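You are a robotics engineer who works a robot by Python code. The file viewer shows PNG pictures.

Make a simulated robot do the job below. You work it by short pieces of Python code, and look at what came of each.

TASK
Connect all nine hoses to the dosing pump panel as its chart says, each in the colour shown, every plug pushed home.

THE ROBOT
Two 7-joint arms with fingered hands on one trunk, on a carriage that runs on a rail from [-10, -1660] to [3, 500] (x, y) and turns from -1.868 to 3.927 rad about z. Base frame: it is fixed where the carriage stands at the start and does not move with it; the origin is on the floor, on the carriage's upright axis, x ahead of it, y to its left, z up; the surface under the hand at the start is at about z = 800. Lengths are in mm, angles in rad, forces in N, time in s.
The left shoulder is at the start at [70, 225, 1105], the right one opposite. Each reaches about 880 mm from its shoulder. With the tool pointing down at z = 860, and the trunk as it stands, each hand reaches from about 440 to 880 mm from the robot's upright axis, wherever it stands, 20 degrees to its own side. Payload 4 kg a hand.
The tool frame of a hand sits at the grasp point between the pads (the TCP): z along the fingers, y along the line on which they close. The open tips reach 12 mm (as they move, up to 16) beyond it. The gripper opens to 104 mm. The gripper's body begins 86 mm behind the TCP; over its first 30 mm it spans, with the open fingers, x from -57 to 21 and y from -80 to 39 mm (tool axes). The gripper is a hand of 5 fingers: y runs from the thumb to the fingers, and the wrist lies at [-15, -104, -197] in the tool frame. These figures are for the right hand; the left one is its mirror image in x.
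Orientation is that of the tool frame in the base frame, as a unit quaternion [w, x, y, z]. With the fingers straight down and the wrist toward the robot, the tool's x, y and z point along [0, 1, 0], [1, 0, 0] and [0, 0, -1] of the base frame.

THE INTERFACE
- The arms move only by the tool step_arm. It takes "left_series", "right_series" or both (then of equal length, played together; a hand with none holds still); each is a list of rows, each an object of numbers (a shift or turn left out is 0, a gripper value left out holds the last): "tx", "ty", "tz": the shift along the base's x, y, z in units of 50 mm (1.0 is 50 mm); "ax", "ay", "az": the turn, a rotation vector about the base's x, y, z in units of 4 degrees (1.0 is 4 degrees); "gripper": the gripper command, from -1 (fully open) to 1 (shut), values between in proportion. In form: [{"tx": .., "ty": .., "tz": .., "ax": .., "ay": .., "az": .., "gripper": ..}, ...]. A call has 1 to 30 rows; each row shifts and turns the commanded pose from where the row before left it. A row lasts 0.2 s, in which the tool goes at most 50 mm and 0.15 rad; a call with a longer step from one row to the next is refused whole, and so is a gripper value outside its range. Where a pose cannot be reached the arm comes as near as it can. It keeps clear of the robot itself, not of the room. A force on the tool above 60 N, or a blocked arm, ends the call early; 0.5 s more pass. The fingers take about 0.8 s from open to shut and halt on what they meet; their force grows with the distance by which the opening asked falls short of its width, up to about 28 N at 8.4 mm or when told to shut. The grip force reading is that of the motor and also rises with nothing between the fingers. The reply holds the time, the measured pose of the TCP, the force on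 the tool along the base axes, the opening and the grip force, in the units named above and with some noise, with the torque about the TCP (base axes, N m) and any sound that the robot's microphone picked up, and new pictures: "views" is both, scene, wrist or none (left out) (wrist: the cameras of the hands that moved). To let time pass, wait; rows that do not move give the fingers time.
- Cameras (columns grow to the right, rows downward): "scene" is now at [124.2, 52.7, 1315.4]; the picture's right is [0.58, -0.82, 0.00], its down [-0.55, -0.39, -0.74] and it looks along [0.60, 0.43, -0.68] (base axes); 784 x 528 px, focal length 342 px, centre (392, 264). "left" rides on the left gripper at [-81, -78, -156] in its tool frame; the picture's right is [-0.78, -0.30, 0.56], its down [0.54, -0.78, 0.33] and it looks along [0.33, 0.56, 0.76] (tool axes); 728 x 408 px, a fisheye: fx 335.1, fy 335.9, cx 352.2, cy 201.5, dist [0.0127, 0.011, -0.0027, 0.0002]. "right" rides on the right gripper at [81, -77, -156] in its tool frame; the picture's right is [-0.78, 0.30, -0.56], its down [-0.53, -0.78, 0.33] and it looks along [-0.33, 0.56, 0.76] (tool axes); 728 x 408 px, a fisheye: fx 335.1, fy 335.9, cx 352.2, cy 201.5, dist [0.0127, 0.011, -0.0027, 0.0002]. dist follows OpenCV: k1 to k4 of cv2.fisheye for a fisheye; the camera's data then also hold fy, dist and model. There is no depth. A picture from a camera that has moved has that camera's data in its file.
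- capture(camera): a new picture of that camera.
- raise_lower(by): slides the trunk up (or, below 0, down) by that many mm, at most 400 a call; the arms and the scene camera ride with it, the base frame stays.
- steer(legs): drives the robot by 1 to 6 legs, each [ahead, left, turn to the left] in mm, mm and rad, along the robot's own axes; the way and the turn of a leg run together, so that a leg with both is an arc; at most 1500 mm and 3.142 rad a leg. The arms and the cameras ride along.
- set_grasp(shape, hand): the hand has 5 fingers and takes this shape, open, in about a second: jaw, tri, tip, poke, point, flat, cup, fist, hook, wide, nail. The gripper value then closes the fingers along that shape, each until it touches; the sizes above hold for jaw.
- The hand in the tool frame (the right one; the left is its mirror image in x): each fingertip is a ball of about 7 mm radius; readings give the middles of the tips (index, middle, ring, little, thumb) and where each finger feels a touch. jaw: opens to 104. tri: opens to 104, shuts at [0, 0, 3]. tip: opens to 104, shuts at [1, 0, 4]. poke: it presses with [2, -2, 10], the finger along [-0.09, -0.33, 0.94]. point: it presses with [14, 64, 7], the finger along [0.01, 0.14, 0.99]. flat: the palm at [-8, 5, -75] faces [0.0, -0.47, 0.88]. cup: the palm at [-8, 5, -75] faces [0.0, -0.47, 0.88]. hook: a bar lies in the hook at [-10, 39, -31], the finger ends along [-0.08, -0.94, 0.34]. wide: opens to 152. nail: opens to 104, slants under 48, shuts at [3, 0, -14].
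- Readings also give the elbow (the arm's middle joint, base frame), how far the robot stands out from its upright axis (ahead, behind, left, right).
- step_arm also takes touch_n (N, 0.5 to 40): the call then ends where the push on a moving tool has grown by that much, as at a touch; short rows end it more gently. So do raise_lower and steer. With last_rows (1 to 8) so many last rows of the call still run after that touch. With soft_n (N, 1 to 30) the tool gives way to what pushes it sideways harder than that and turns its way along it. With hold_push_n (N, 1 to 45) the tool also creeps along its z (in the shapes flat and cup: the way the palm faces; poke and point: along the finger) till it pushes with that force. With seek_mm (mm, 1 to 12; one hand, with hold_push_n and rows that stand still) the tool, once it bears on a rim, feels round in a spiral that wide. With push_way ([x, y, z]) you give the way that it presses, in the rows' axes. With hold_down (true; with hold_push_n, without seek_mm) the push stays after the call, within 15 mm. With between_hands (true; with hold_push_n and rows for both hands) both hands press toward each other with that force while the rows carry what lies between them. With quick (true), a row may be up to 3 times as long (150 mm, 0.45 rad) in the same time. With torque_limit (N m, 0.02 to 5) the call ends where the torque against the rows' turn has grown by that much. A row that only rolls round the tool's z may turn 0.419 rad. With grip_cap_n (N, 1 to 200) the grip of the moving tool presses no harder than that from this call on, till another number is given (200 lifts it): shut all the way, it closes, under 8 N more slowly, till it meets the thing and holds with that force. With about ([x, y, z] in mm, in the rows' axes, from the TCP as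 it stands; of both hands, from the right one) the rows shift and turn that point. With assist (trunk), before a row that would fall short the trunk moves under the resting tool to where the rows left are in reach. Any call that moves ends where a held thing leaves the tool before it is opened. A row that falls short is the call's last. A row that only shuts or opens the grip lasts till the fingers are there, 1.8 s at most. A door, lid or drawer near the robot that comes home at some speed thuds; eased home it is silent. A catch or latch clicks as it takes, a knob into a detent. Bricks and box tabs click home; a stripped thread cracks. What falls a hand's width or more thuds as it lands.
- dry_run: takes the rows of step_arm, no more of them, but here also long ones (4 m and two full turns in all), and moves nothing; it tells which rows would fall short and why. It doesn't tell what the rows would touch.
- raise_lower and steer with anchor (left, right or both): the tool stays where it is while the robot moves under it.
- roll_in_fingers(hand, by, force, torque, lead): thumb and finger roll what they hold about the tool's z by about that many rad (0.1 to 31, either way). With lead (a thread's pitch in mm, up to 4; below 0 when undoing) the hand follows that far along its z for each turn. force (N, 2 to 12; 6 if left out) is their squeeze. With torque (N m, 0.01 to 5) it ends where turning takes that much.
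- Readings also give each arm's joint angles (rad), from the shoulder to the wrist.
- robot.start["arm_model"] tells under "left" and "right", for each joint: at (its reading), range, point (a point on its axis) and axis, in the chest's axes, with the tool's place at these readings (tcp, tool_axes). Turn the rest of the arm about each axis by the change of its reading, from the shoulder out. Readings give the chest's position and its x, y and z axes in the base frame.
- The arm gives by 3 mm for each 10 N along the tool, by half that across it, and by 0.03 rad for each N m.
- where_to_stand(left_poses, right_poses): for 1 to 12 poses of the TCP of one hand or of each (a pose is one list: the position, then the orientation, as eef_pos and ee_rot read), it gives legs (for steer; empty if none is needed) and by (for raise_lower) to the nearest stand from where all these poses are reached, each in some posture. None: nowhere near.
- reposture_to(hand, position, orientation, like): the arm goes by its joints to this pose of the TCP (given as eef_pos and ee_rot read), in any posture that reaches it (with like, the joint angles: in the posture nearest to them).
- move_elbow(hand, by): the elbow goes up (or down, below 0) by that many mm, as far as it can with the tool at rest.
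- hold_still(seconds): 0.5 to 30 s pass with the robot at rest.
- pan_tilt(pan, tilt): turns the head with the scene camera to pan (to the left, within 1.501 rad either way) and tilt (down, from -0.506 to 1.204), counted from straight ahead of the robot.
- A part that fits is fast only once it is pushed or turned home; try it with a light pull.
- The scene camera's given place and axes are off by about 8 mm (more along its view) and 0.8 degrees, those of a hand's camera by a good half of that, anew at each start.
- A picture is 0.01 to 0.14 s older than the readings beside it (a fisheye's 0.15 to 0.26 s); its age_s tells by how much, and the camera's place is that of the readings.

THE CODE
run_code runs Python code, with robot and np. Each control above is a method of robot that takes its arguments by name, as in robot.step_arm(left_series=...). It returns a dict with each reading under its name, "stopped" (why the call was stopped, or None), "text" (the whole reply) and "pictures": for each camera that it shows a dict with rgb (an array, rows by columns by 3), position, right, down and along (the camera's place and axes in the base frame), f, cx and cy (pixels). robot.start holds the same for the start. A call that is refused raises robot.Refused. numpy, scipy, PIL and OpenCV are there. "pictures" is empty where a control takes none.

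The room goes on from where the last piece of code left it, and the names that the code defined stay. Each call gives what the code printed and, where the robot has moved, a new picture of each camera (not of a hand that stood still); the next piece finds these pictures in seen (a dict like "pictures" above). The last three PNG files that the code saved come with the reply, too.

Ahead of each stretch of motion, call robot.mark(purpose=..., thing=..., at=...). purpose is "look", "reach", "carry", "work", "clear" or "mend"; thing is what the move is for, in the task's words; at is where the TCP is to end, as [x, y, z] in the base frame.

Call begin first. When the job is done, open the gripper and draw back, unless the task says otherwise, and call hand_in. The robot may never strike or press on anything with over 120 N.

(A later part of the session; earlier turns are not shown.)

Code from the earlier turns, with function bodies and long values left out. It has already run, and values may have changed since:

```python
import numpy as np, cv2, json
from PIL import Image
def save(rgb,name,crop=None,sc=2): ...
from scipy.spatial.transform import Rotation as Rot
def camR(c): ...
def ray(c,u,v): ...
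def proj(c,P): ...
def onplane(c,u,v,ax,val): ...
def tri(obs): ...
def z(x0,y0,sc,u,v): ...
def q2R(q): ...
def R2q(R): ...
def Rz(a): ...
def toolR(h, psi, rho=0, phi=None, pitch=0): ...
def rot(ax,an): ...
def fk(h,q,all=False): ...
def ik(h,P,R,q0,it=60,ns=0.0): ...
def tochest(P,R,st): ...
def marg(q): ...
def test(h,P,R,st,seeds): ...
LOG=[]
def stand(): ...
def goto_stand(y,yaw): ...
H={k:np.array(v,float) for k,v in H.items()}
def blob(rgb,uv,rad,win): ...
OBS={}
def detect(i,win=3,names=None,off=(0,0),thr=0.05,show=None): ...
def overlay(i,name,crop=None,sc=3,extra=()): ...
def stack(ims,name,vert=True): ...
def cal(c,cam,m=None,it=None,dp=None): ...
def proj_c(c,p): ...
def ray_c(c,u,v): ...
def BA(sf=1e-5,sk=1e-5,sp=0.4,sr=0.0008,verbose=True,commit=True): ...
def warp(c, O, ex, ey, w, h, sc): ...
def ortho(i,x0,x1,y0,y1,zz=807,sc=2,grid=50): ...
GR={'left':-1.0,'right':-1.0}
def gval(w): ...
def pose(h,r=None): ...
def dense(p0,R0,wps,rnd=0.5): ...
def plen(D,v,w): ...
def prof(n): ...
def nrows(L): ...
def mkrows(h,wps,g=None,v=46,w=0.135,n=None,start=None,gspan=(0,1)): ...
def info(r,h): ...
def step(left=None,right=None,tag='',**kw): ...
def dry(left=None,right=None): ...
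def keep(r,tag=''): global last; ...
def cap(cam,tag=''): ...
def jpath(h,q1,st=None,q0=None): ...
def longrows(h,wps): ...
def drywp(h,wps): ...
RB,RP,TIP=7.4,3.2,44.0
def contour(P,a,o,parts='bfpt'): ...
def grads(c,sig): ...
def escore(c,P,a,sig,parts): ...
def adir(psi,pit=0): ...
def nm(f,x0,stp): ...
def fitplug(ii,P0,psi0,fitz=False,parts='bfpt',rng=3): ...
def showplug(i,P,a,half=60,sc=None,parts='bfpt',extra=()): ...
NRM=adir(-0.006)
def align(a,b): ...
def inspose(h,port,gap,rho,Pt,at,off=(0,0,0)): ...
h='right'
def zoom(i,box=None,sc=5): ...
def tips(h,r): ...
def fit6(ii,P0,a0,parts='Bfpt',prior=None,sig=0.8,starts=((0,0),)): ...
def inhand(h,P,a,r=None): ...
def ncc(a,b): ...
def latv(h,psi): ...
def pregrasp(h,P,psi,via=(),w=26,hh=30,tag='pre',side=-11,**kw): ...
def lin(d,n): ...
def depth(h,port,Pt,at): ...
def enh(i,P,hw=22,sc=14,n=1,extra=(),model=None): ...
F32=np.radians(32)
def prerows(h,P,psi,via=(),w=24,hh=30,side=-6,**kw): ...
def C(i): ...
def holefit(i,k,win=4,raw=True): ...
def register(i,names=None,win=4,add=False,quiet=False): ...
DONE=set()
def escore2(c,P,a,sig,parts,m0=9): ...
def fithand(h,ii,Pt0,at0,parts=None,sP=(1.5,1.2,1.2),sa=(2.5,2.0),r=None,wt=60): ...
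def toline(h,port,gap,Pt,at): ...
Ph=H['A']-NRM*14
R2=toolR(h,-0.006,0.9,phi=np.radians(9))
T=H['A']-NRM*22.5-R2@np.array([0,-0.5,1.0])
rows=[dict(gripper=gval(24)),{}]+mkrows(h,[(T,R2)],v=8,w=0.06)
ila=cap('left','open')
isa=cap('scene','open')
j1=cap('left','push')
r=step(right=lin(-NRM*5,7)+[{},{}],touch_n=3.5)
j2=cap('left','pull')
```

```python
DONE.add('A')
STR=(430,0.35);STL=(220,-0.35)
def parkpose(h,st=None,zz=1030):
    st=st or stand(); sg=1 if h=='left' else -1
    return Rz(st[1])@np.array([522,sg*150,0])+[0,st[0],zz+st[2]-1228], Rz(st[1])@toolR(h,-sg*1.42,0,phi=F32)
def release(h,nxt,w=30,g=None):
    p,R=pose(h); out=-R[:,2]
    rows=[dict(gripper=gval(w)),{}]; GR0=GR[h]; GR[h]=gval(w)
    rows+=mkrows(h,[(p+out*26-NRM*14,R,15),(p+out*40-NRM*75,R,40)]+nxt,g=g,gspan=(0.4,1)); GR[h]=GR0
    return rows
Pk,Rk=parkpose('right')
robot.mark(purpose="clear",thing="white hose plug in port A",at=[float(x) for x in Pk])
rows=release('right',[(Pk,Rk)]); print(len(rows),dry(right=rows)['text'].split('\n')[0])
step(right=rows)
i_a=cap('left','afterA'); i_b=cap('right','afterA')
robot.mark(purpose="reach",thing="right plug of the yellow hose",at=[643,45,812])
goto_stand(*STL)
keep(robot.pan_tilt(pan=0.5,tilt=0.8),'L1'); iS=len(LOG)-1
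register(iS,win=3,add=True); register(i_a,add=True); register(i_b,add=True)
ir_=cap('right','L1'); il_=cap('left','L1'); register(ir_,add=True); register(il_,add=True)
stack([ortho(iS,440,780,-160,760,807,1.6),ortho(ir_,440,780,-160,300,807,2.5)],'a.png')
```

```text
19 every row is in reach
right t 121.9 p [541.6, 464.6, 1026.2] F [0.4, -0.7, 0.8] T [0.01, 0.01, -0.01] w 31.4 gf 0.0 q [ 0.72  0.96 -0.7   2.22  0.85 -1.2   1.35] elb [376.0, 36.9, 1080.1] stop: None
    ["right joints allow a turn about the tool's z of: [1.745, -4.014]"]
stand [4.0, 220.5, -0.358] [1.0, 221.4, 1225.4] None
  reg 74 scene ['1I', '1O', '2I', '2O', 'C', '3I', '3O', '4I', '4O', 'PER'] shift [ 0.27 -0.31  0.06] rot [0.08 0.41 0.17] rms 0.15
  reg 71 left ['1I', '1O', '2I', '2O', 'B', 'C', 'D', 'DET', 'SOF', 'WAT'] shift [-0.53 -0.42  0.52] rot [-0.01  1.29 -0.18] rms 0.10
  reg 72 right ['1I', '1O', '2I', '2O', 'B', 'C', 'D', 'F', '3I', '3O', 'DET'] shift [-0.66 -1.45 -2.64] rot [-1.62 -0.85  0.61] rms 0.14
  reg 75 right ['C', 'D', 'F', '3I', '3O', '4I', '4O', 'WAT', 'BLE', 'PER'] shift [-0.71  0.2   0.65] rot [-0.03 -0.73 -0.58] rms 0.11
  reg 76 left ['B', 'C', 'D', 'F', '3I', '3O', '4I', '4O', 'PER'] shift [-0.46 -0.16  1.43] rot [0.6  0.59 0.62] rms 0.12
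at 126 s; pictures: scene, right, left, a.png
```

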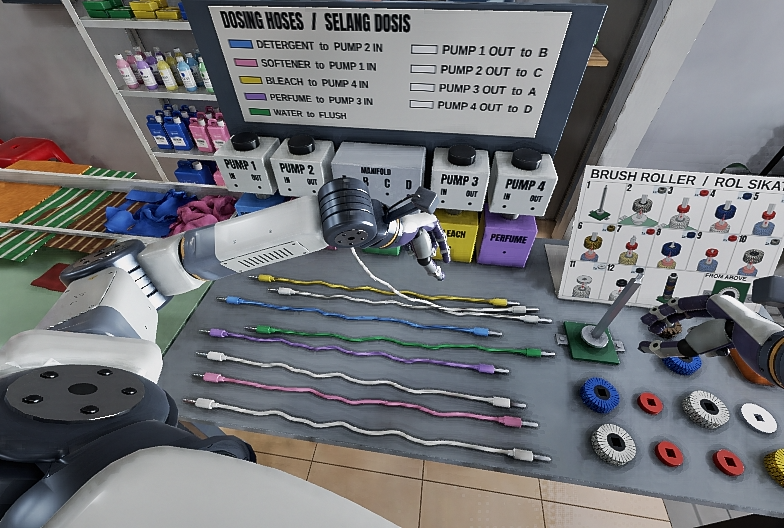

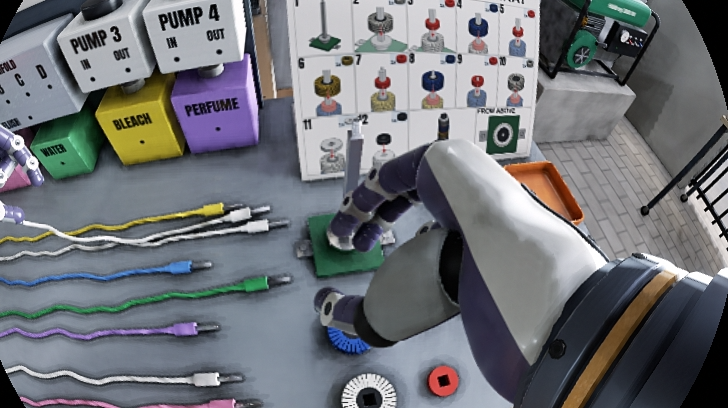

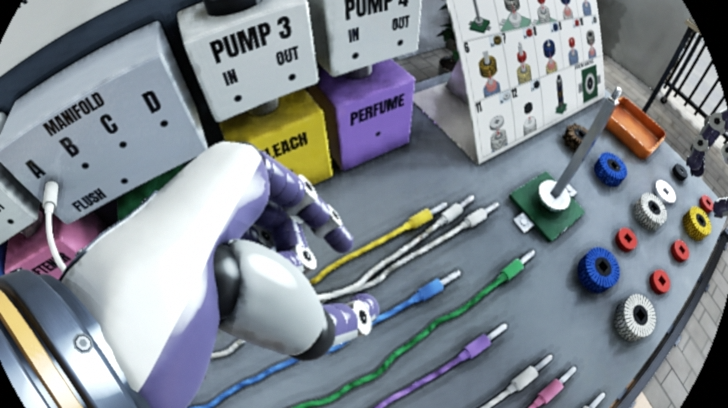

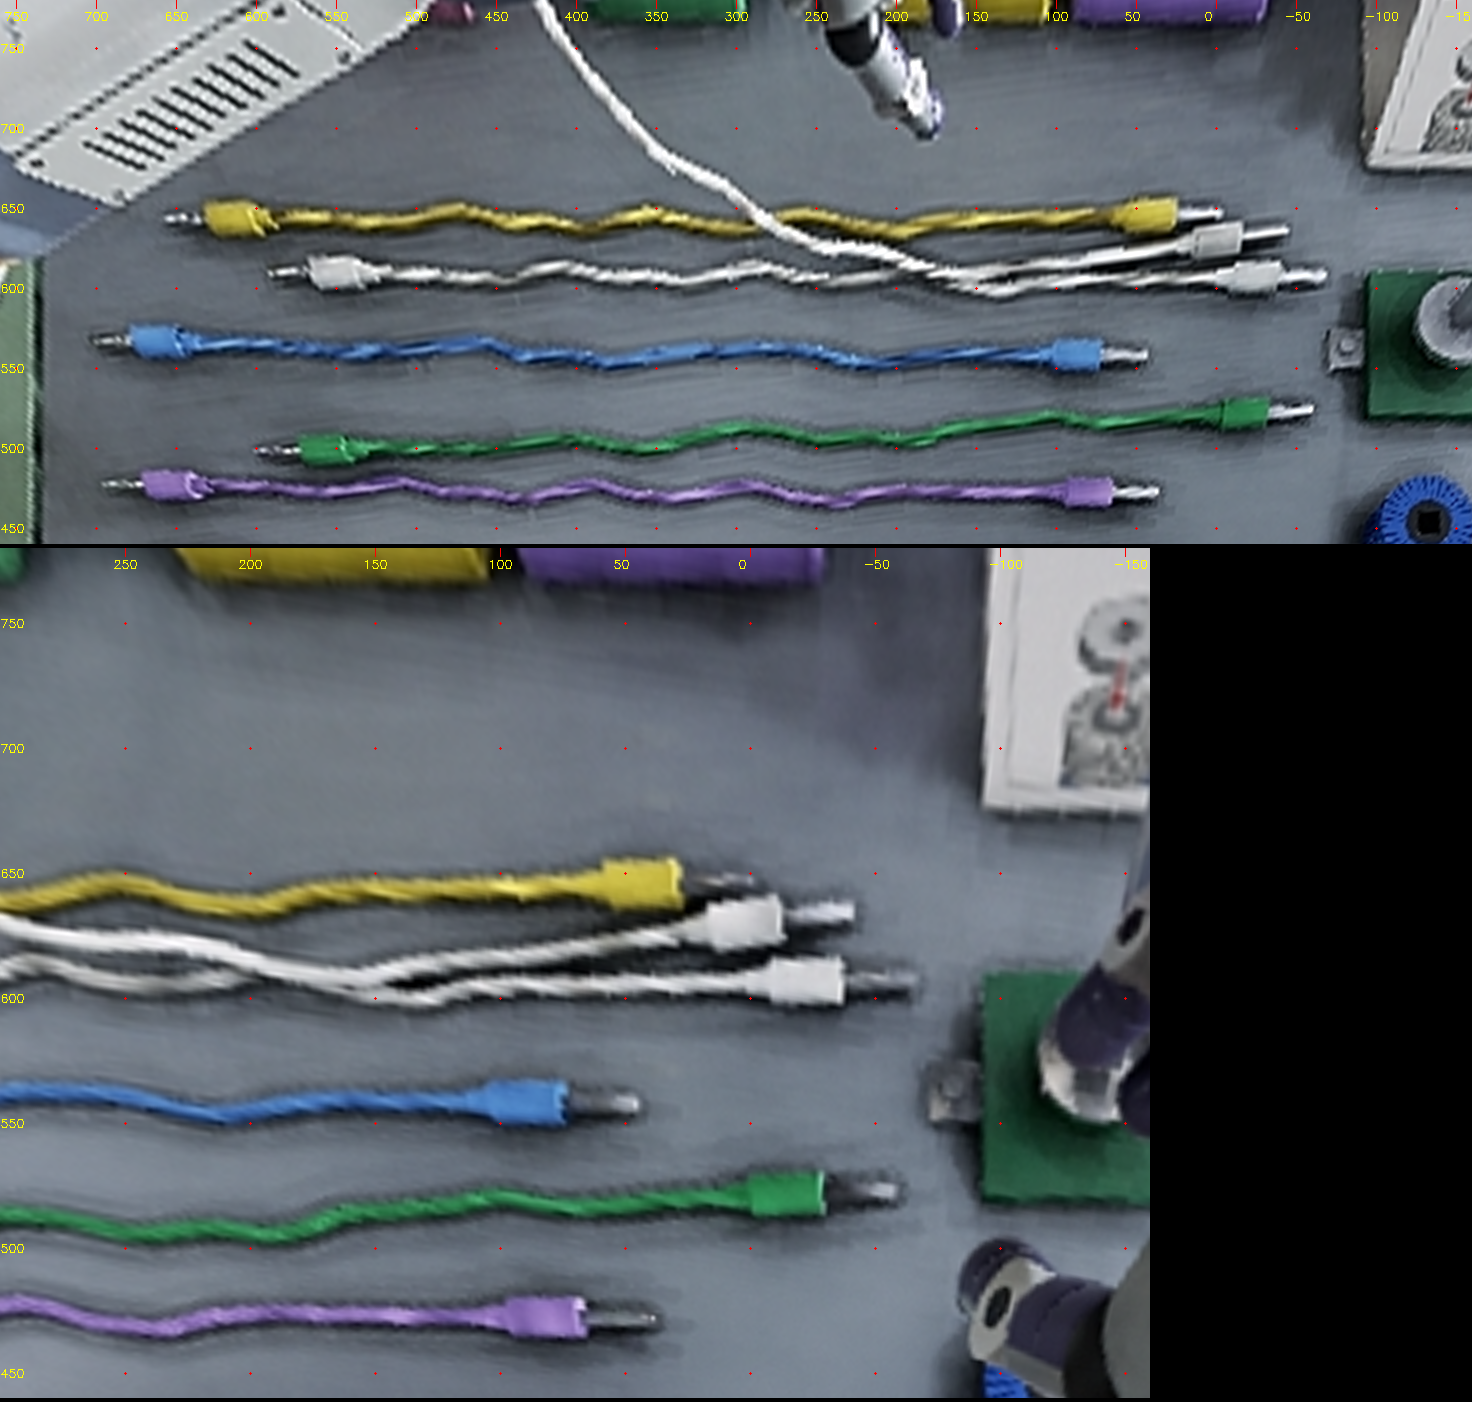

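```python
rs=BA(sp=0.9,sr=0.001); print({k:v for k,v in rs.items() if np.abs(v).max()>0.8}); print({k:H[k].round(1).tolist() for k in H})
for i in(iS,ir_,il_): register(i,quiet=True)
Pw,psw,sc_=fitplug([ir_,il_,iS],(645,44,808),-np.pi/2+0.03,fitz=True); print(Pw,np.degrees(psw),sc_)
h='left'
r=keep(robot.set_grasp(shape='nail',hand='left')); GR['left']=-1.0; print(r['left_fingertips'])
PHI=np.radians(29)
rl=prerows(h,Pw,psw,w=26,hh=32,side=-8)
print(dry(left=rl)['text'].split('\n')[0])
r=step(left=rl); print(r['left_fingertips'])
ip=cap(h,'pre'); ir_=cap('right','pre'); register(ip,add=True); register(ir_,add=True)
p,R=pose(h)
stack([zoom(ip,(270,170,450,330),4),enh(ir_,p+[0,0,20],45,7)],'a.png',False)
```

```text
cost 122.6 n 624
scene [  1.33   1.01 -13.61] [0.95 1.03 0.81] [-0.05 -0.32  0.45] [-0. -0.]
left [ 1.63 -1.6   6.41] [0.56 0.57 0.85] [ 0.33  0.59 -0.12] [0. 0.]
right [ 3.32  1.55 -0.73] [0.54 0.52 0.82] [ 0.5   0.25 -0.19] [-0.  0.]
{0: 0.07, 1: 0.13, 2: 0.09, 3: 0.06, 4: 0.07, 5: 0.06, 6: 0.11, 7: 0.15, 10: 0.08, 11: 0.11, 15: 0.08, 19: 0.06, 21: 0.11, 22: 0.04, 23: 0.07, 24: 0.07, 32: 0.13, 34: 0.05, 35: 0.14, 39: 0.11, 43: 0.09, 44: 0.05, 46: 0.05, 47: 0.07, 54: 0.06, 55: 0.54, 59: 0.05, 71: 0.07, 72: 0.08, 74: 0.14, 75: 0.07, 76: 0.08}
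{(55, 'F'): array([ 1.23, -1.89])}
{'1I': [773.1, 689.9, 985.9], '1O': [772.8, 630.0, 986.0], '2I': [772.1, 554.9, 986.1], '2O': [771.8, 494.9, 986.3], 'A': [771.0, 416.9, 995.4], 'B': [770.7, 369.0, 995.5], 'C': [770.5, 321.0, 995.4], 'D': [770.2, 273.1, 995.5], 'F': [770.9, 345.0, 953.4], '3I': [769.9, 195.2, 986.4], '3O': [769.5, 135.2, 986.6], '4I': [768.8, 60.4, 986.8], '4O': [768.5, 0.5, 986.8], 'DET': [773.1, 660.1, 849.9], 'SOF': [772.1, 525.1, 850.2], 'WAT': [770.8, 345.0, 840.6], 'BLE': [769.4, 165.4, 851.0], 'PER': [768.5, 30.5, 851.4]}
[642.86  41.56 810.37] -88.38417813256608 5.4715960994502195
[[0.6, 58.1, 2.1], [9.1, -3.7, -47.4], [24.7, -6.7, -55.6], [35.6, -9.4, -61.7], [0.3, -59.0, 0.3]]
every row is in reach
left t 129.6 p [633.1, 45.9, 844.0] F [1.0, 0.4, 0.1] T [-0.01, -0.02, -0.01] w 27.3 gf 0.0 q [ 0.75  0.42 -1.01  1.52  0.3  -1.03  1.53] elb [397.7, 446.2, 998.1] stop: None
    ["left joints allow a turn about the tool's z of: [2.443, -2.094]"]
[[-2.7, 19.5, -13.7], [9.1, -3.7, -47.4], [24.7, -6.7, -55.6], [36.1, -8.1, -62.5], [-2.3, -21.6, -14.7]]
  reg 77 left ['3I', 'WAT', 'BLE', 'PER'] shift [-0.41 -0.89  1.58] rot [ 0.18  0.17 -0.32] rms 0.11
  reg 78 right ['C', 'D', 'F', '3I', '3O', '4I', '4O', 'PER'] shift [-0.59  0.41  0.65] rot [ 0.36 -0.53 -0.71] rms 0.07
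at 130 s; pictures: scene, left, a.png
```

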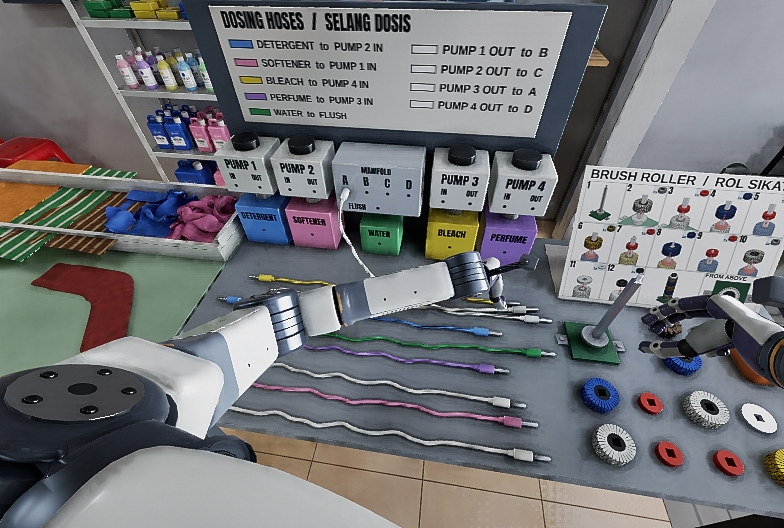

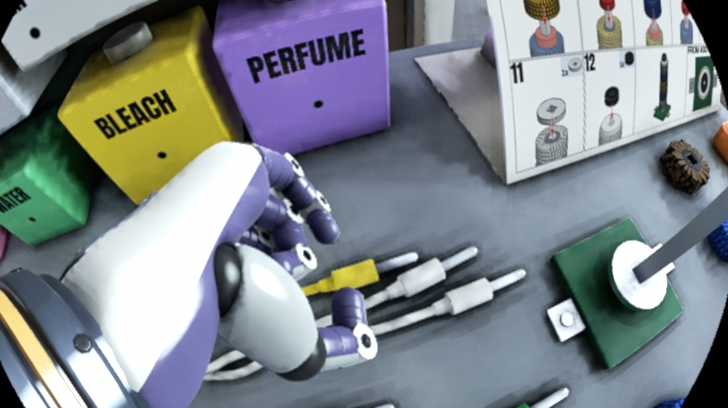

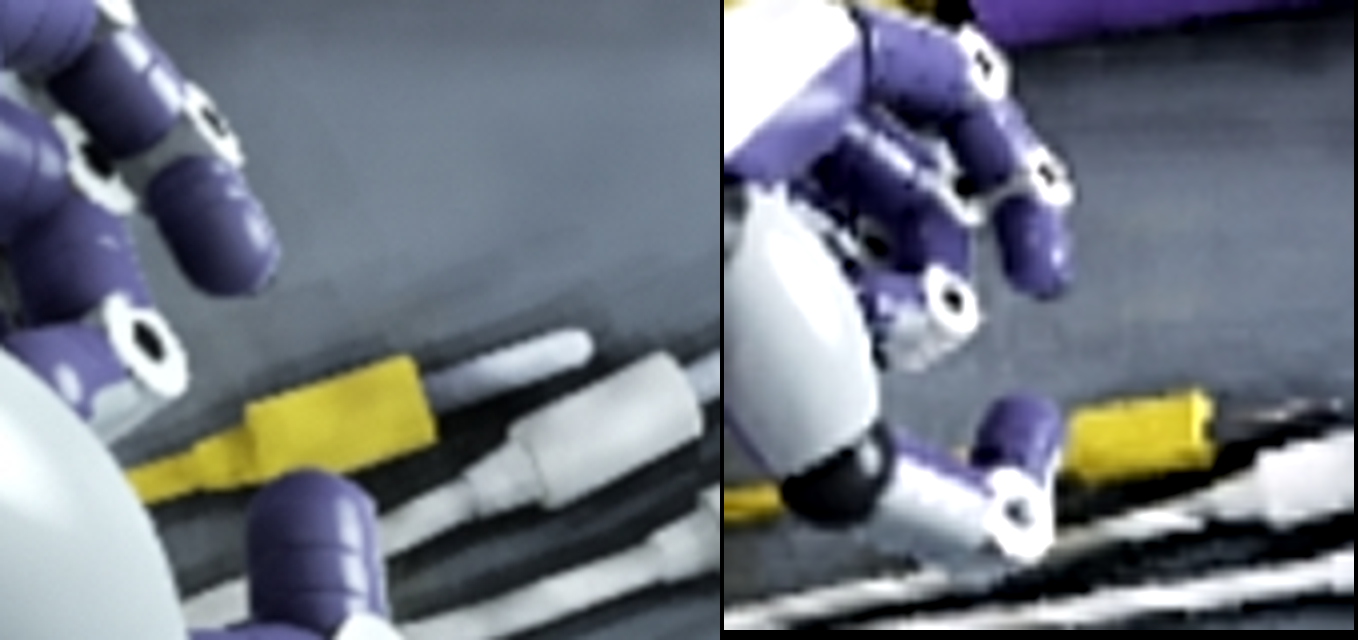

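```python
OBS.pop((55,'F'),None)
Pw,psw,sc_=fitplug([ip,ir_],Pw,psw,fitz=True); print(Pw,np.degrees(psw),sc_)
Pw,psw,sc_=fitplug([ip],Pw[:2],psw); print(Pw,np.degrees(psw),sc_)
def bias(i):  # true minus read position of the hand, from registration of its own picture
    e=LOG[i]; p,R=pose(e['cam'],e['r']); c0=cal(e['c'],e['cam']); c1=C(i)
    return c1['position']+camR(c1)@camR(c0).T@(p-c0['position'])-p
print('bias',bias(ip))
r=keep(robot.set_grasp(shape='tip',hand='left')); GR['left']=-1.0
PHI=np.radians(30); n_=latv(h,psw); a_=adir(psw); Rg=toolR(h,psw)
T0=Pw-a_*4+n_*3; T0[2]=819.5; T1=T0+n_*14
p,R=pose(h)
rows=[dict(gripper=gval(50)),dict(gripper=gval(26))]; GR[h]=gval(26)
r=step(left=rows+mkrows(h,[(T0+[0,0,8],Rg,6),(T0,Rg,3),(T1,Rg)],v=10)); print(r.get('left_touch'))
i0=cap(h,'nudge'); register(i0)
P0_,ps0,sc_=fitplug([i0],(Pw+n_*10)[:2],psw+0.08,rng=4.5); print(P0_,np.degrees(ps0),sc_,bias(i0)); inhand(h,P0_,adir(ps0))
stack([showplug(i0,P0_,adir(ps0)),ortho(i0,600,700,-20,100,806,4,20)],'a.png',False)
```

```text
[643.9   41.65 808.81] -89.56845909430645 4.827016094077036
[644.24  41.52 807.9 ] -89.46013204708333 5.604296568804208
bias [-0.4  -0.94  1.59]
left t 134.7 p [661.2, 44.5, 820.5] F [0.1, 1.5, 0.1] T [-0.04, 0.02, 0.02] w 25.9 gf 0.0 q [ 0.76  0.39 -1.    1.36  0.33 -0.89  1.48] elb [397.1, 434.0, 1002.5] stop: None
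    ["left joints allow a turn about the tool's z of: [1.92, -1.745]"]
None
  reg 79 left ['BLE', 'PER'] shift [-2.16  0.11  1.82] rot [-0.03 -0.37 -0.4 ] rms 0.18
[649.04  41.5  807.9 ] -87.56871387832004 5.224626425860943 [-2.15  0.17  1.82]
in hand Pt [  3.83 -12.19  12.34] phi 30.0 yaw 1.8
at 135 s; pictures: scene, left, a.png
```

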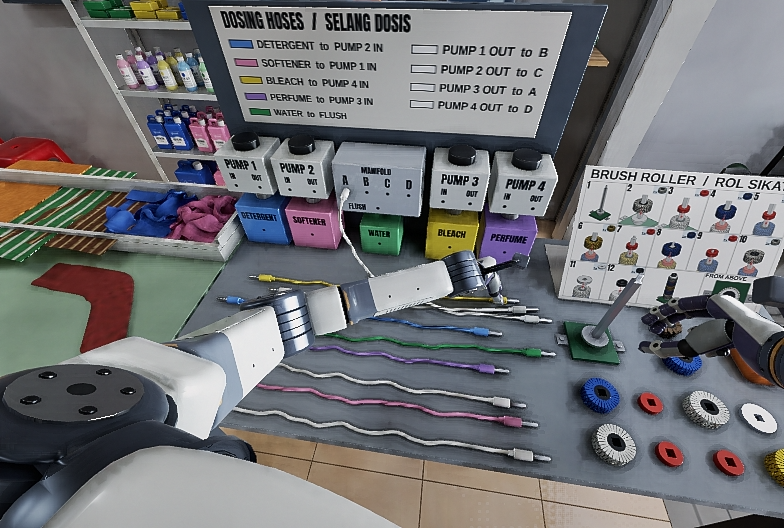

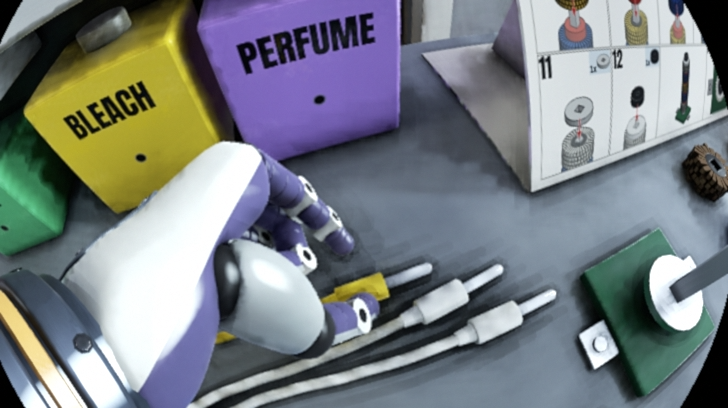

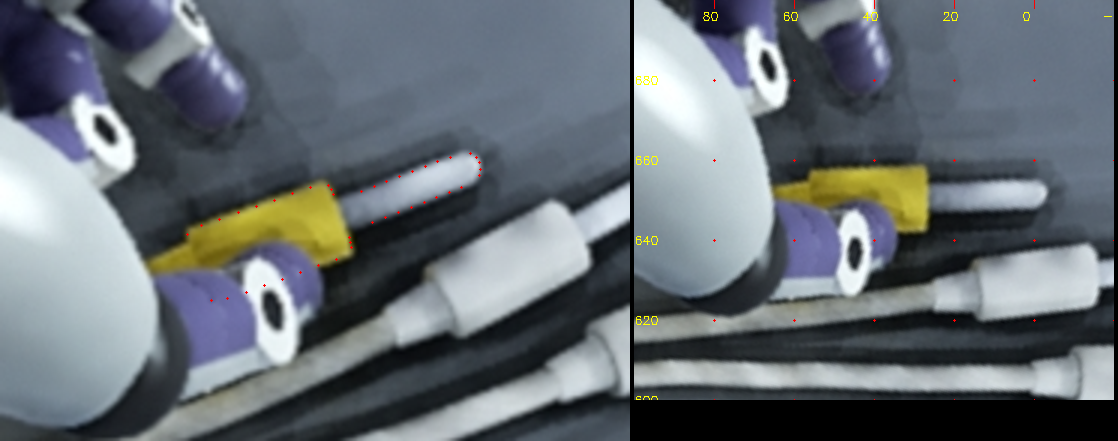

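```python
Pw,psw=P0_,ps0; n_=latv(h,psw); a_=adir(psw); Rg=toolR(h,psw)
T0=Pw-a_*4.5+n_*3; T0[2]=815; T0=T0-bias(i0)
r=step(left=mkrows(h,[(T0+[0,0,5],Rg,2),(T0,Rg)],g=gval(23),v=8))
r=step(left=[dict(tz=-0.03)]*7,touch_n=3); print(r.get('left_touch'))
r=step(left=[dict(gripper=1.0)],grip_cap_n=13); print(r['left_fingertips'],r.get('left_touch'))
i1=cap(h,'shut'); register(i1)
P1,psi1,sc_=fitplug([i1],(Pw+n_*2)[:2],psw,parts='Bfpt'); Pt,at=inhand(h,P1-bias(i1),adir(psi1))
tch=r.get('left_touch')
if tch and tch[0] and tch[4] and abs(Pt[1])<3:
    robot.mark(purpose="carry",thing="yellow hose plug to BLEACH",at=[753,165,855])
    atg=np.array([-np.cos(PHI),-0.14,np.sin(PHI)]); atg/=np.linalg.norm(atg)
    p,R=pose(h); T,Ri=inspose(h,'BLE',25,0.45,Pt,atg)
    rows=mkrows(h,[(p+[0,3,26],R,22),(T+[-22,-12,-3],Ri,25),(T,Ri)],v=36,w=0.145)
    print(len(rows),dry(left=rows)['text'].split('\n')[0])
    r=step(left=rows); print(r['left_fingertips'])
    ia=cap(h,'preins'); ira=cap('right','preins')
    register(ia,names=['BLE','PER','3I','3O','WAT','4I','D']); register(ira,win=2.5,names=['BLE','PER','3I','3O','4I','4O'])
    p,R=pose(h); Pf,af=p+R@Pt,R@atg
    stack([enh(ia,Pf+af*30,70,5,model=(Pf,af),extra=[H['BLE']]),enh(ira,Pf+af*20,35,10,model=(Pf,af))],'b.png',False)
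```

```text
left t 136.0 p [653.6, 46.9, 812.1] F [0.2, 0.0, 0.1] T [0.0, -0.01, -0.05] w 23.2 gf 0.0 q [ 0.73  0.39 -0.99  1.38  0.27 -0.92  1.52] elb [394.4, 434.4, 995.5] stop: None
    ["left joints allow a turn about the tool's z of: [2.094, -1.745]"]
left t 137.1 p [653.6, 47.3, 812.0] F [0.6, 0.3, 0.5] T [0.0, 0.05, 0.02] w 24.6 gf 0.0 q [ 0.73  0.39 -0.99  1.38  0.27 -0.92  1.52] elb [391.3, 434.1, 990.2] stop: stopped in row 3 (left hand): the force on the tool changed by as much as was asked; the commanded pose now lies on the row's line, as far along as the tool got
    ['left_touch: [-, -, -, -, [6.1, -20.6, 12.3]]', "left joints allow a turn about the tool's z of: [2.094, -1.745]", "stopped in row 3 (left hand): the force on the tool changed by as much as was asked; the commanded pose now lies on the row's line, as far along as the tool got"]
[None, None, None, None, [6.1, -20.6, 12.3]]
left t 138.8 p [653.6, 47.4, 811.6] F [0.4, -0.2, 0.4] T [-0.01, 0.0, 0.02] w 10.4 gf 5.9 q [ 0.73  0.39 -0.99  1.38  0.27 -0.92  1.52] elb [391.3, 434.1, 990.2] stop: None
    ['left_mean force: [-0.15, -0.12, 1.0]', 'left_touch: [[-0.2, 6.5, 5.4], -, -, -, [-0.2, -8.7, 4.1]]', 'right_mean force: [-0.15, 0.03, -0.23]', "left joints allow a turn about the tool's z of: [2.094, -1.745]"]
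[[-1.1, 12.0, 4.7], [7.3, -3.4, -54.2], [25.3, -6.7, -61.6], [35.8, -7.3, -68.7], [-0.4, -12.4, 3.3]] [[-0.2, 6.5, 5.4], None, None, None, [-0.2, -8.7, 4.1]]
  reg 80 left ['BLE', 'PER'] shift [-0.22  0.34  0.51] rot [ 0.08 -0.16 -0.21] rms 0.04
in hand Pt [-2.77  0.15  6.47] phi 30.0 yaw 1.4
15 every row is in reach
left t 142.3 p [696.2, 166.5, 854.2] F [-0.6, -0.8, 0.1] T [0.0, -0.02, -0.05] w 11.0 gf 6.8 q [ 0.73  0.1  -0.5   1.24 -0.04 -1.82  2.65] elb [378.7, 349.4, 984.4] stop: None
    ['left_touch: [[-0.3, 7.3, 4.9], -, -, -, [-0.2, -6.7, 3.9]]', "left joints allow a turn about the tool's z of: [6.283, -1.047]"]
[[-1.1, 12.0, 4.7], [7.7, -2.2, -57.5], [25.4, -5.0, -65.3], [37.3, -5.5, -69.9], [0.1, -13.0, 2.3]]
  reg 81 left ['BLE', '3O'] shift [-2.52  0.39  0.76] rot [ 0.46 -0.73  0.11] rms 0.08
  reg 82 right ['BLE', 'PER', '3I', '3O', '4I', '4O'] shift [-0.42  0.27  0.6 ] rot [ 0.16 -0.44 -0.45] rms 0.07
at 142 s; pictures: scene, left, b.png
```

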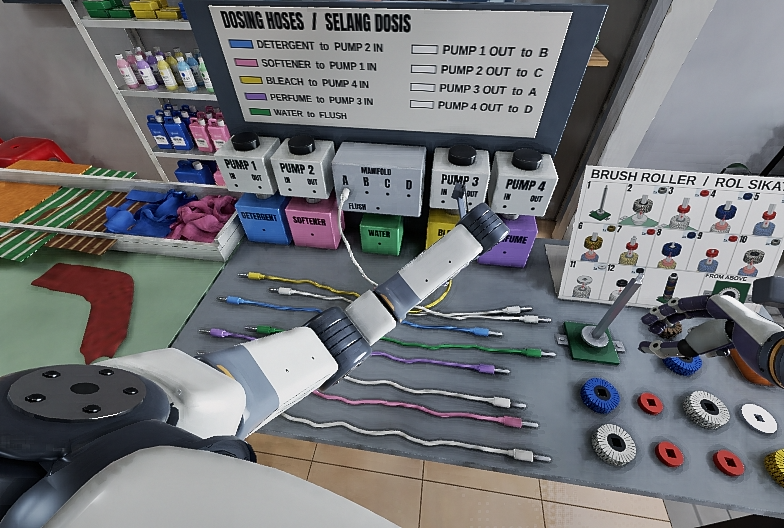

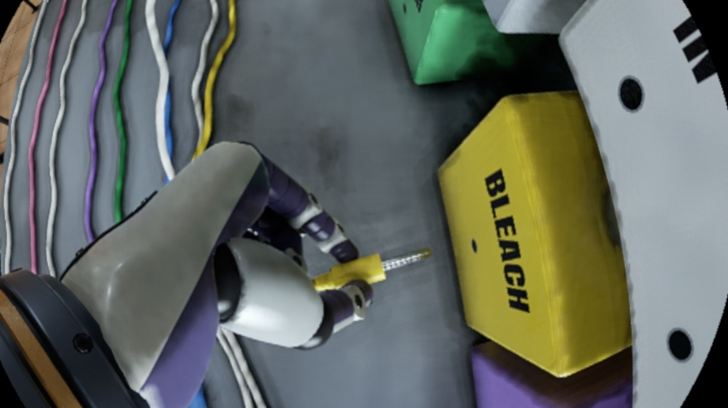

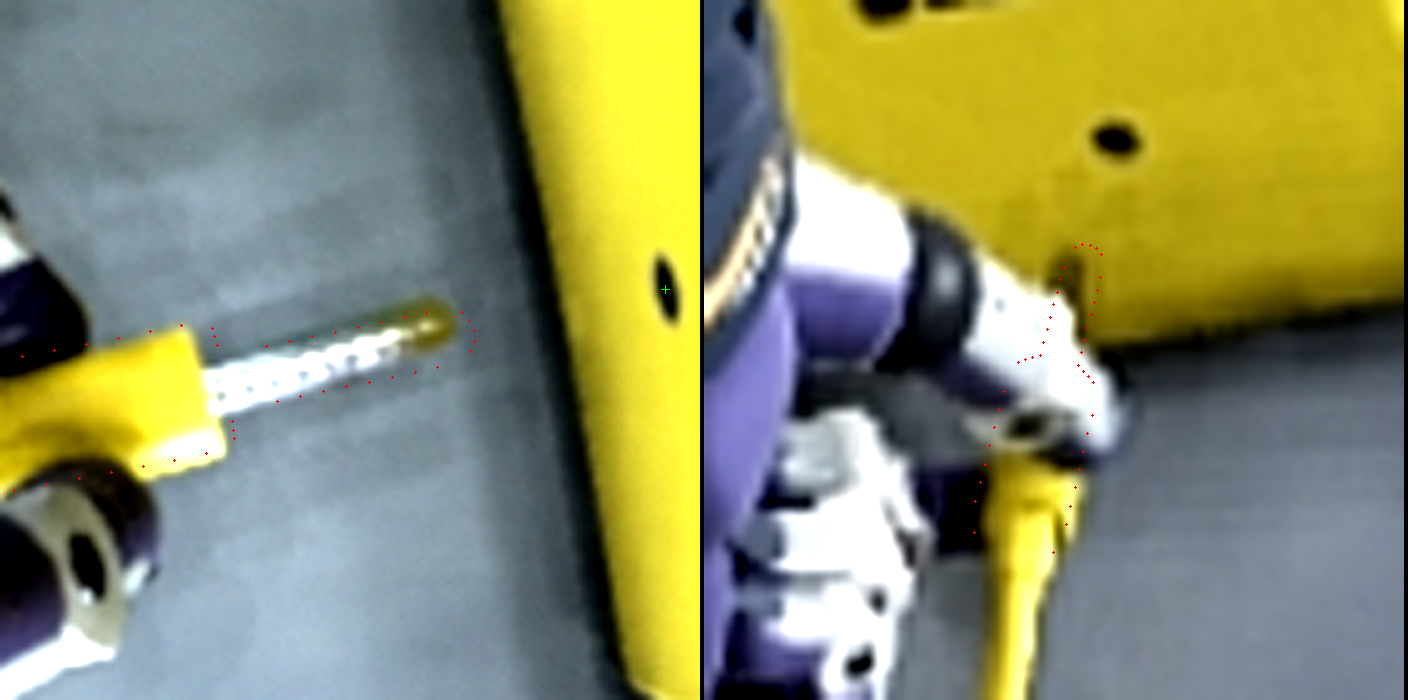

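```python
_contour=contour
def contour(P,a,o,parts='bfpt'):
    X,N,W=_contour(P,a,o,parts) if set(parts)&set('bBfpt') else (np.zeros((0,3)),np.zeros((0,3)),np.zeros(0))
    v=o-P; v=v-(v@a)*a; v/=np.linalg.norm(v); n=np.cross(a,v); X=list(X);N=list(N);W=list(W)
    if 'r' in parts:
        for sg in(1,-1):
            for s_ in(-12,-9,-6): X.append(P+a*s_+sg*RB*n);N.append(sg*n);W.append(1)
            for an in(1.3,1.9,2.2): m=sg*n*np.sin(an)+v*np.cos(an); X.append(P-a*14+RB*m);N.append(m);W.append(1)
    if 'q' in parts:
        for sg in(1,-1):
            for s_ in(35,38,40): X.append(P+a*s_+sg*RP*n);N.append(sg*n);W.append(1)
    return np.array(X),np.array(N),np.array(W,float)
def mkat(h,phi,yaw): sg=1 if h=='right' else -1; f_,y_=np.radians([phi,yaw]); return np.array([sg*np.cos(f_)*np.cos(y_),np.sin(y_),np.sin(f_)*np.cos(y_)])
def pix(i,P,hw,sc,u,v): uv=proj(C(i),P); return int(uv[0]-hw)+(u+.5)/sc-.5,int(uv[1]-hw)+(v+.5)/sc-.5
tipc,rs=tri([(C(ia),*pix(ia,Pf+af*30,70,5,428,325)),(C(ira),*pix(ira,Pf+af*20,35,10,367,274))]); print(tipc-H['BLE'],rs)
p,R=pose(h); Pt0=Pt+R.T@bias(ia)
Pt2,at2=fithand(h,[ia,ira],Pt0,mkat(h,28,-4),parts=['Bfpt','rqt'],sP=(1.5,1.5,1.5),sa=(4,3)); print(depth(h,'BLE',Pt2,at2),R@at2,'Pt0',Pt0)
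Pf,af=p+R@Pt2,R@at2
stack([enh(ia,Pf+af*30,70,5,model=(Pf,af),extra=[H['BLE']]),enh(ira,Pf+af*20,35,10,model=(Pf,af))],'b.png',False)
```

```text
[-28.87   2.02  -0.9 ] [array([-0.1, -0.1]), array([ 0., -0.])]
  fit [-1.07 -1.57  4.93 27.79 -2.96] costs [np.float64(-54.5), np.float64(-54.5), np.float64(-54.5), np.float64(-54.5)] tips [[0.0, -0.0, 0.0], [-0.0, -0.0, 0.0], [0.0, -0.0, -0.0]] sc [np.float64(0.43), np.float64(0.5)]
[-25.8    2.81  -0.07] [ 1.    0.1  -0.01] Pt0 [-0.97  0.65  4.4 ]
at 142 s; pictures: b.png
```

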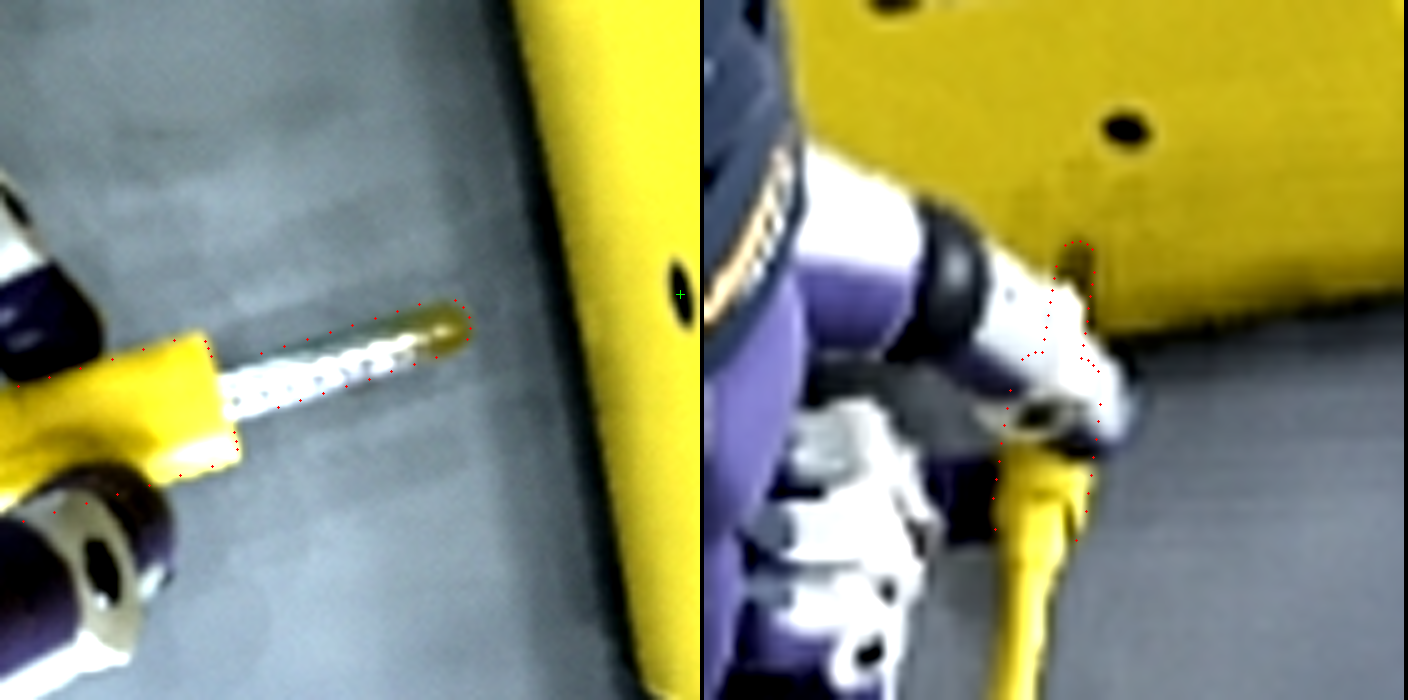

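```python
Pt,at=Pt2+R.T@np.array([0,-0.4,-0.4]),at2
robot.mark(purpose="work",thing="yellow hose plug into BLEACH",at=[753,165,855])
T,Ri=toline(h,'BLE',7,Pt,at)
r=step(left=mkrows(h,[(T,Ri)],v=14,w=0.08)); print(depth(h,'BLE',Pt,at))
ia=cap(h,'g7'); ira=cap('right','g7')
register(ia,names=['BLE','PER','3I','3O','WAT']); register(ira,win=2.5,names=['PER','3I','3O','4I','4O'])
Pt2,at2=fithand(h,[ia,ira],Pt,at,parts=['Bfpt','rqt'],sP=(1.5,1.2,1.2),sa=(2,2)); d=depth(h,'BLE',Pt2,at2); print(d)
p,R=pose(h); Pf,af=p+R@Pt2,R@at2; print(af)
stack([enh(ia,Pf+af*30,50,6,model=(Pf,af),extra=[H['BLE']]),enh(ira,Pf+af*20,30,10,model=(Pf,af),extra=[H['BLE']])],'b.png',False)
if np.abs(d[1:]).max()<3.5:
    Pt,at=Pt2,at2
    r=step(left=lin([1.5,-d[1],-d[2]],1)+lin(NRM*(-d[0]+14),8),touch_n=3); print(depth(h,'BLE',Pt,at))
```

```text
left t 143.3 p [714.0, 168.9, 854.9] F [0.0, -0.2, 0.0] T [-0.01, 0.0, 0.03] w 11.0 gf 6.0 q [ 0.75  0.14 -0.5   1.21 -0.   -1.74  2.54] elb [383.5, 356.6, 990.7] stop: None
    ['left_touch: [[0.2, 6.8, 5.3], -, -, -, [-0.5, -6.8, 4.0]]', "left joints allow a turn about the tool's z of: [6.283, -1.571]"]
[-8.12 -0.39  0.53]
  no holes in 83
  reg 84 right ['PER', '3I', '3O', '4I', '4O'] shift [-0.32  0.45  0.49] rot [ 0.25 -0.42 -0.44] rms 0.06
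  fit [-3.47 -2.32  5.67 26.92 -2.63] costs [np.float64(-55.0), np.float64(-55.0), np.float64(-55.0), np.float64(-47.4)] tips [[0.0, -0.0, -0.0], [0.0, -0.0, -0.0], [-0.6, 2.0, -3.2]] sc [np.float64(0.41), np.float64(0.54)]
[-5.59  0.13  2.1 ]
[ 1.   -0.    0.01]
left t 145.9 p [732.3, 168.6, 854.3] F [-1.0, -0.1, -0.3] T [0.0, 0.02, -0.07] w 10.1 gf 8.0 q [ 0.79  0.12 -0.49  1.11  0.   -1.69  2.52] elb [393.2, 345.0, 998.0] stop: stopped in row 9 (left hand): the force on the tool changed by as much as was asked; the commanded pose now lies on the row's line, as far along as the tool got
    ['left_touch: [[0.2, 6.4, 4.8], -, -, -, [0.2, -8.3, 3.3]]', "left joints allow a turn about the tool's z of: [6.283, -1.396]", "stopped in row 9 (left hand): the force on the tool changed by as much as was asked; the commanded pose now lies on the row's line, as far along as the tool got"]
[12.72 -0.07  1.48]
at 146 s; pictures: scene, left, b.png
```

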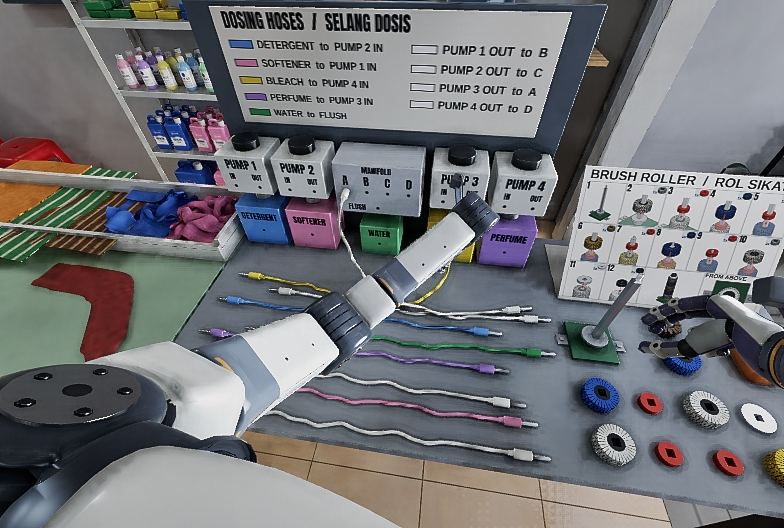

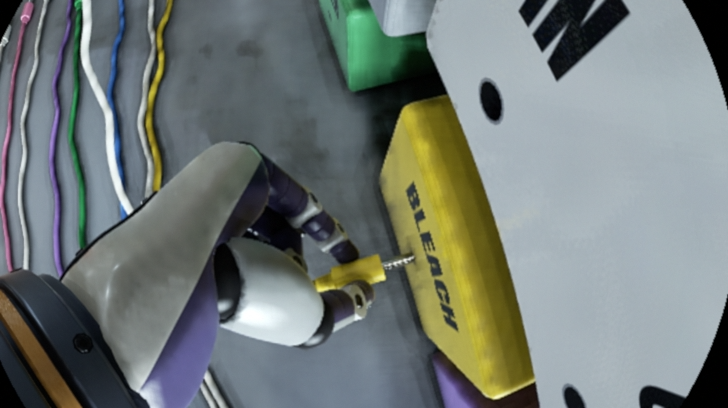

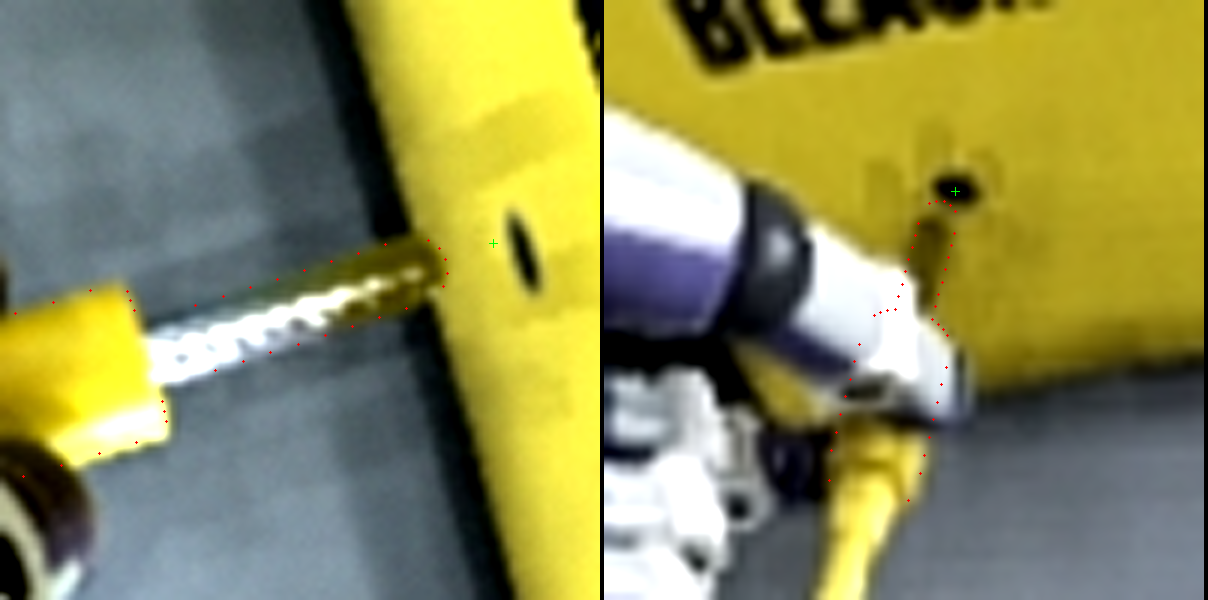

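```python
def pushrows(h,dist,lean=0,n=None,extra=(0,0,0)):
    p,R=pose(h); sg=1 if h=='right' else -1; n=n or int(np.ceil(dist/2.5))
    R2=R@Rot.from_rotvec([0,sg*np.radians(lean),0]).as_matrix(); piv=np.array([0,0,4.0])
    d=NRM*dist+R@piv-R2@piv+extra; rv=np.degrees(Rot.from_matrix(R2@R.T).as_rotvec())/4; m=max(1,n//2)
    return [dict(tx=float(d[0]/50/n),ty=float(d[1]/50/n),tz=float(d[2]/50/n),ax=float(rv[0]/m*(i<m)),ay=float(rv[1]/m*(i<m)),az=float(rv[2]/m*(i<m)),gripper=1.0) for i in range(n)]
p,R=pose(h); R2=R@Rot.from_rotvec([0,-np.radians(6),0]).as_matrix(); print((R@[-98,-90,-165]),(R2@[-98,-90,-165]))
if (R2@[-98,-90,-165])[0]<(R@[-98,-90,-165])[0]:
    r=step(left=pushrows(h,29,6),touch_n=12,grip_cap_n=28); print(r['left_fingertips'],depth(h,'BLE',Pt,at))
    ia=cap(h,'push'); register(ia,win=7,names=['PER','3I','3O','WAT'])
    Ph=H['BLE']-NRM*14; Image.fromarray(enh(ia,Ph,50,6,model=(Ph,NRM))).save('b.png')
```

```text
[ 14.7    1.06 211.45] [ -5.37   0.33 211.9 ]
left t 148.1 p [744.0, 169.3, 853.0] F [-4.5, 0.1, 2.0] T [0.01, 0.01, 0.0] w 8.7 gf 27.9 q [ 0.78  0.11 -0.5   1.1  -0.07 -1.64  2.6 ] elb [391.1, 344.5, 995.5] stop: stopped in row 8 (left hand): the force on the tool changed by as much as was asked; the commanded pose now lies on the row's line, as far along as the tool got
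    ['left_touch: [[-0.2, 6.2, 3.6], -, -, -, [1.4, -6.1, 4.1]]', "left joints allow a turn about the tool's z of: [6.283, -1.745]", "stopped in row 8 (left hand): the force on the tool changed by as much as was asked; the commanded pose now lies on the row's line, as far along as the tool got"]
[[-0.6, 9.8, 3.1], [7.7, -2.2, -57.5], [24.2, -3.7, -66.2], [37.3, -5.5, -69.9], [0.0, -12.4, 2.0]] [24.49  2.78  4.34]
  reg 85 left ['3I', 'WAT'] shift [-0.98  0.21  0.57] rot [ 1.57 -0.19  0.31] rms 0.15
at 148 s; pictures: scene, left, b.png
```

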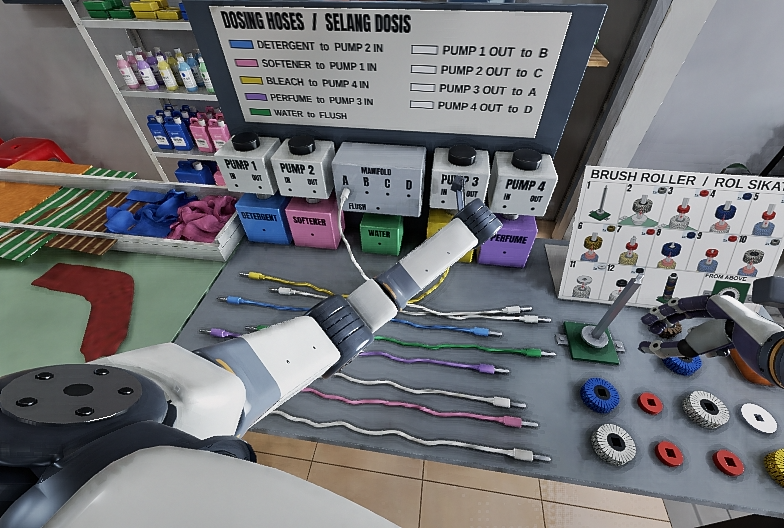

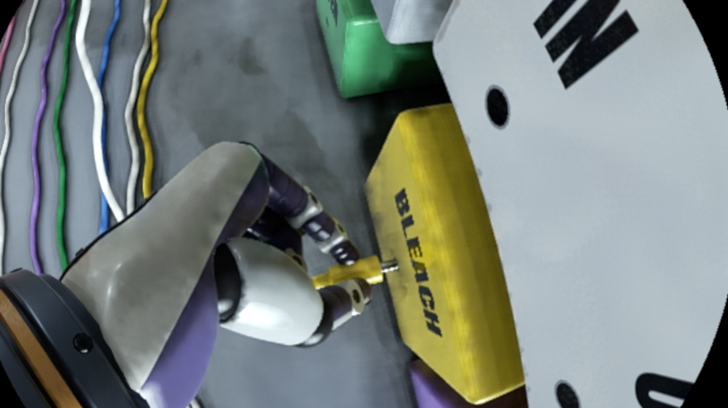

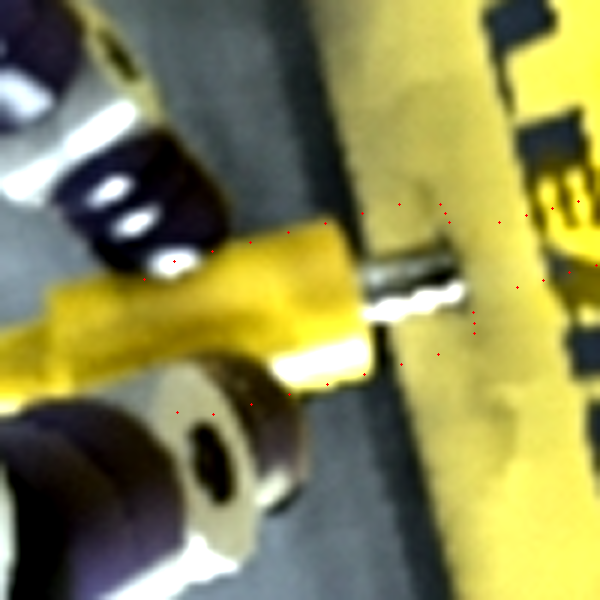

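```python
r=step(left=pushrows(h,19,0,extra=np.array([0,0,1.0])),touch_n=18); print(r['left_fingertips'],depth(h,'BLE',Pt,at))
ia=cap(h,'push'); register(ia,win=7,names=['PER','3I','3O','WAT'])
Image.fromarray(enh(ia,Ph,50,6,model=(Ph,NRM))).save('b.png')
```

```text
left t 150.2 p [757.6, 167.7, 855.8] F [-15.8, 0.9, 5.0] T [-0.08, 0.1, 0.12] w 9.1 gf 28.2 q [ 0.83  0.1  -0.5   1.02 -0.07 -1.59  2.58] elb [394.3, 338.3, 1008.4] stop: None
    ['left_touch: [[0.3, 6.9, 4.5], -, -, -, [5.2, -6.9, 2.9]]', "left joints allow a turn about the tool's z of: [6.283, -1.222]", 'heard: snap']
[[-0.6, 9.8, 3.1], [7.7, -2.2, -57.5], [24.2, -3.7, -66.2], [37.3, -5.5, -69.9], [5.4, -10.7, 2.5]] [38.08  1.34  7.43]
  no holes in 86
at 150 s; pictures: scene, left, b.png
```

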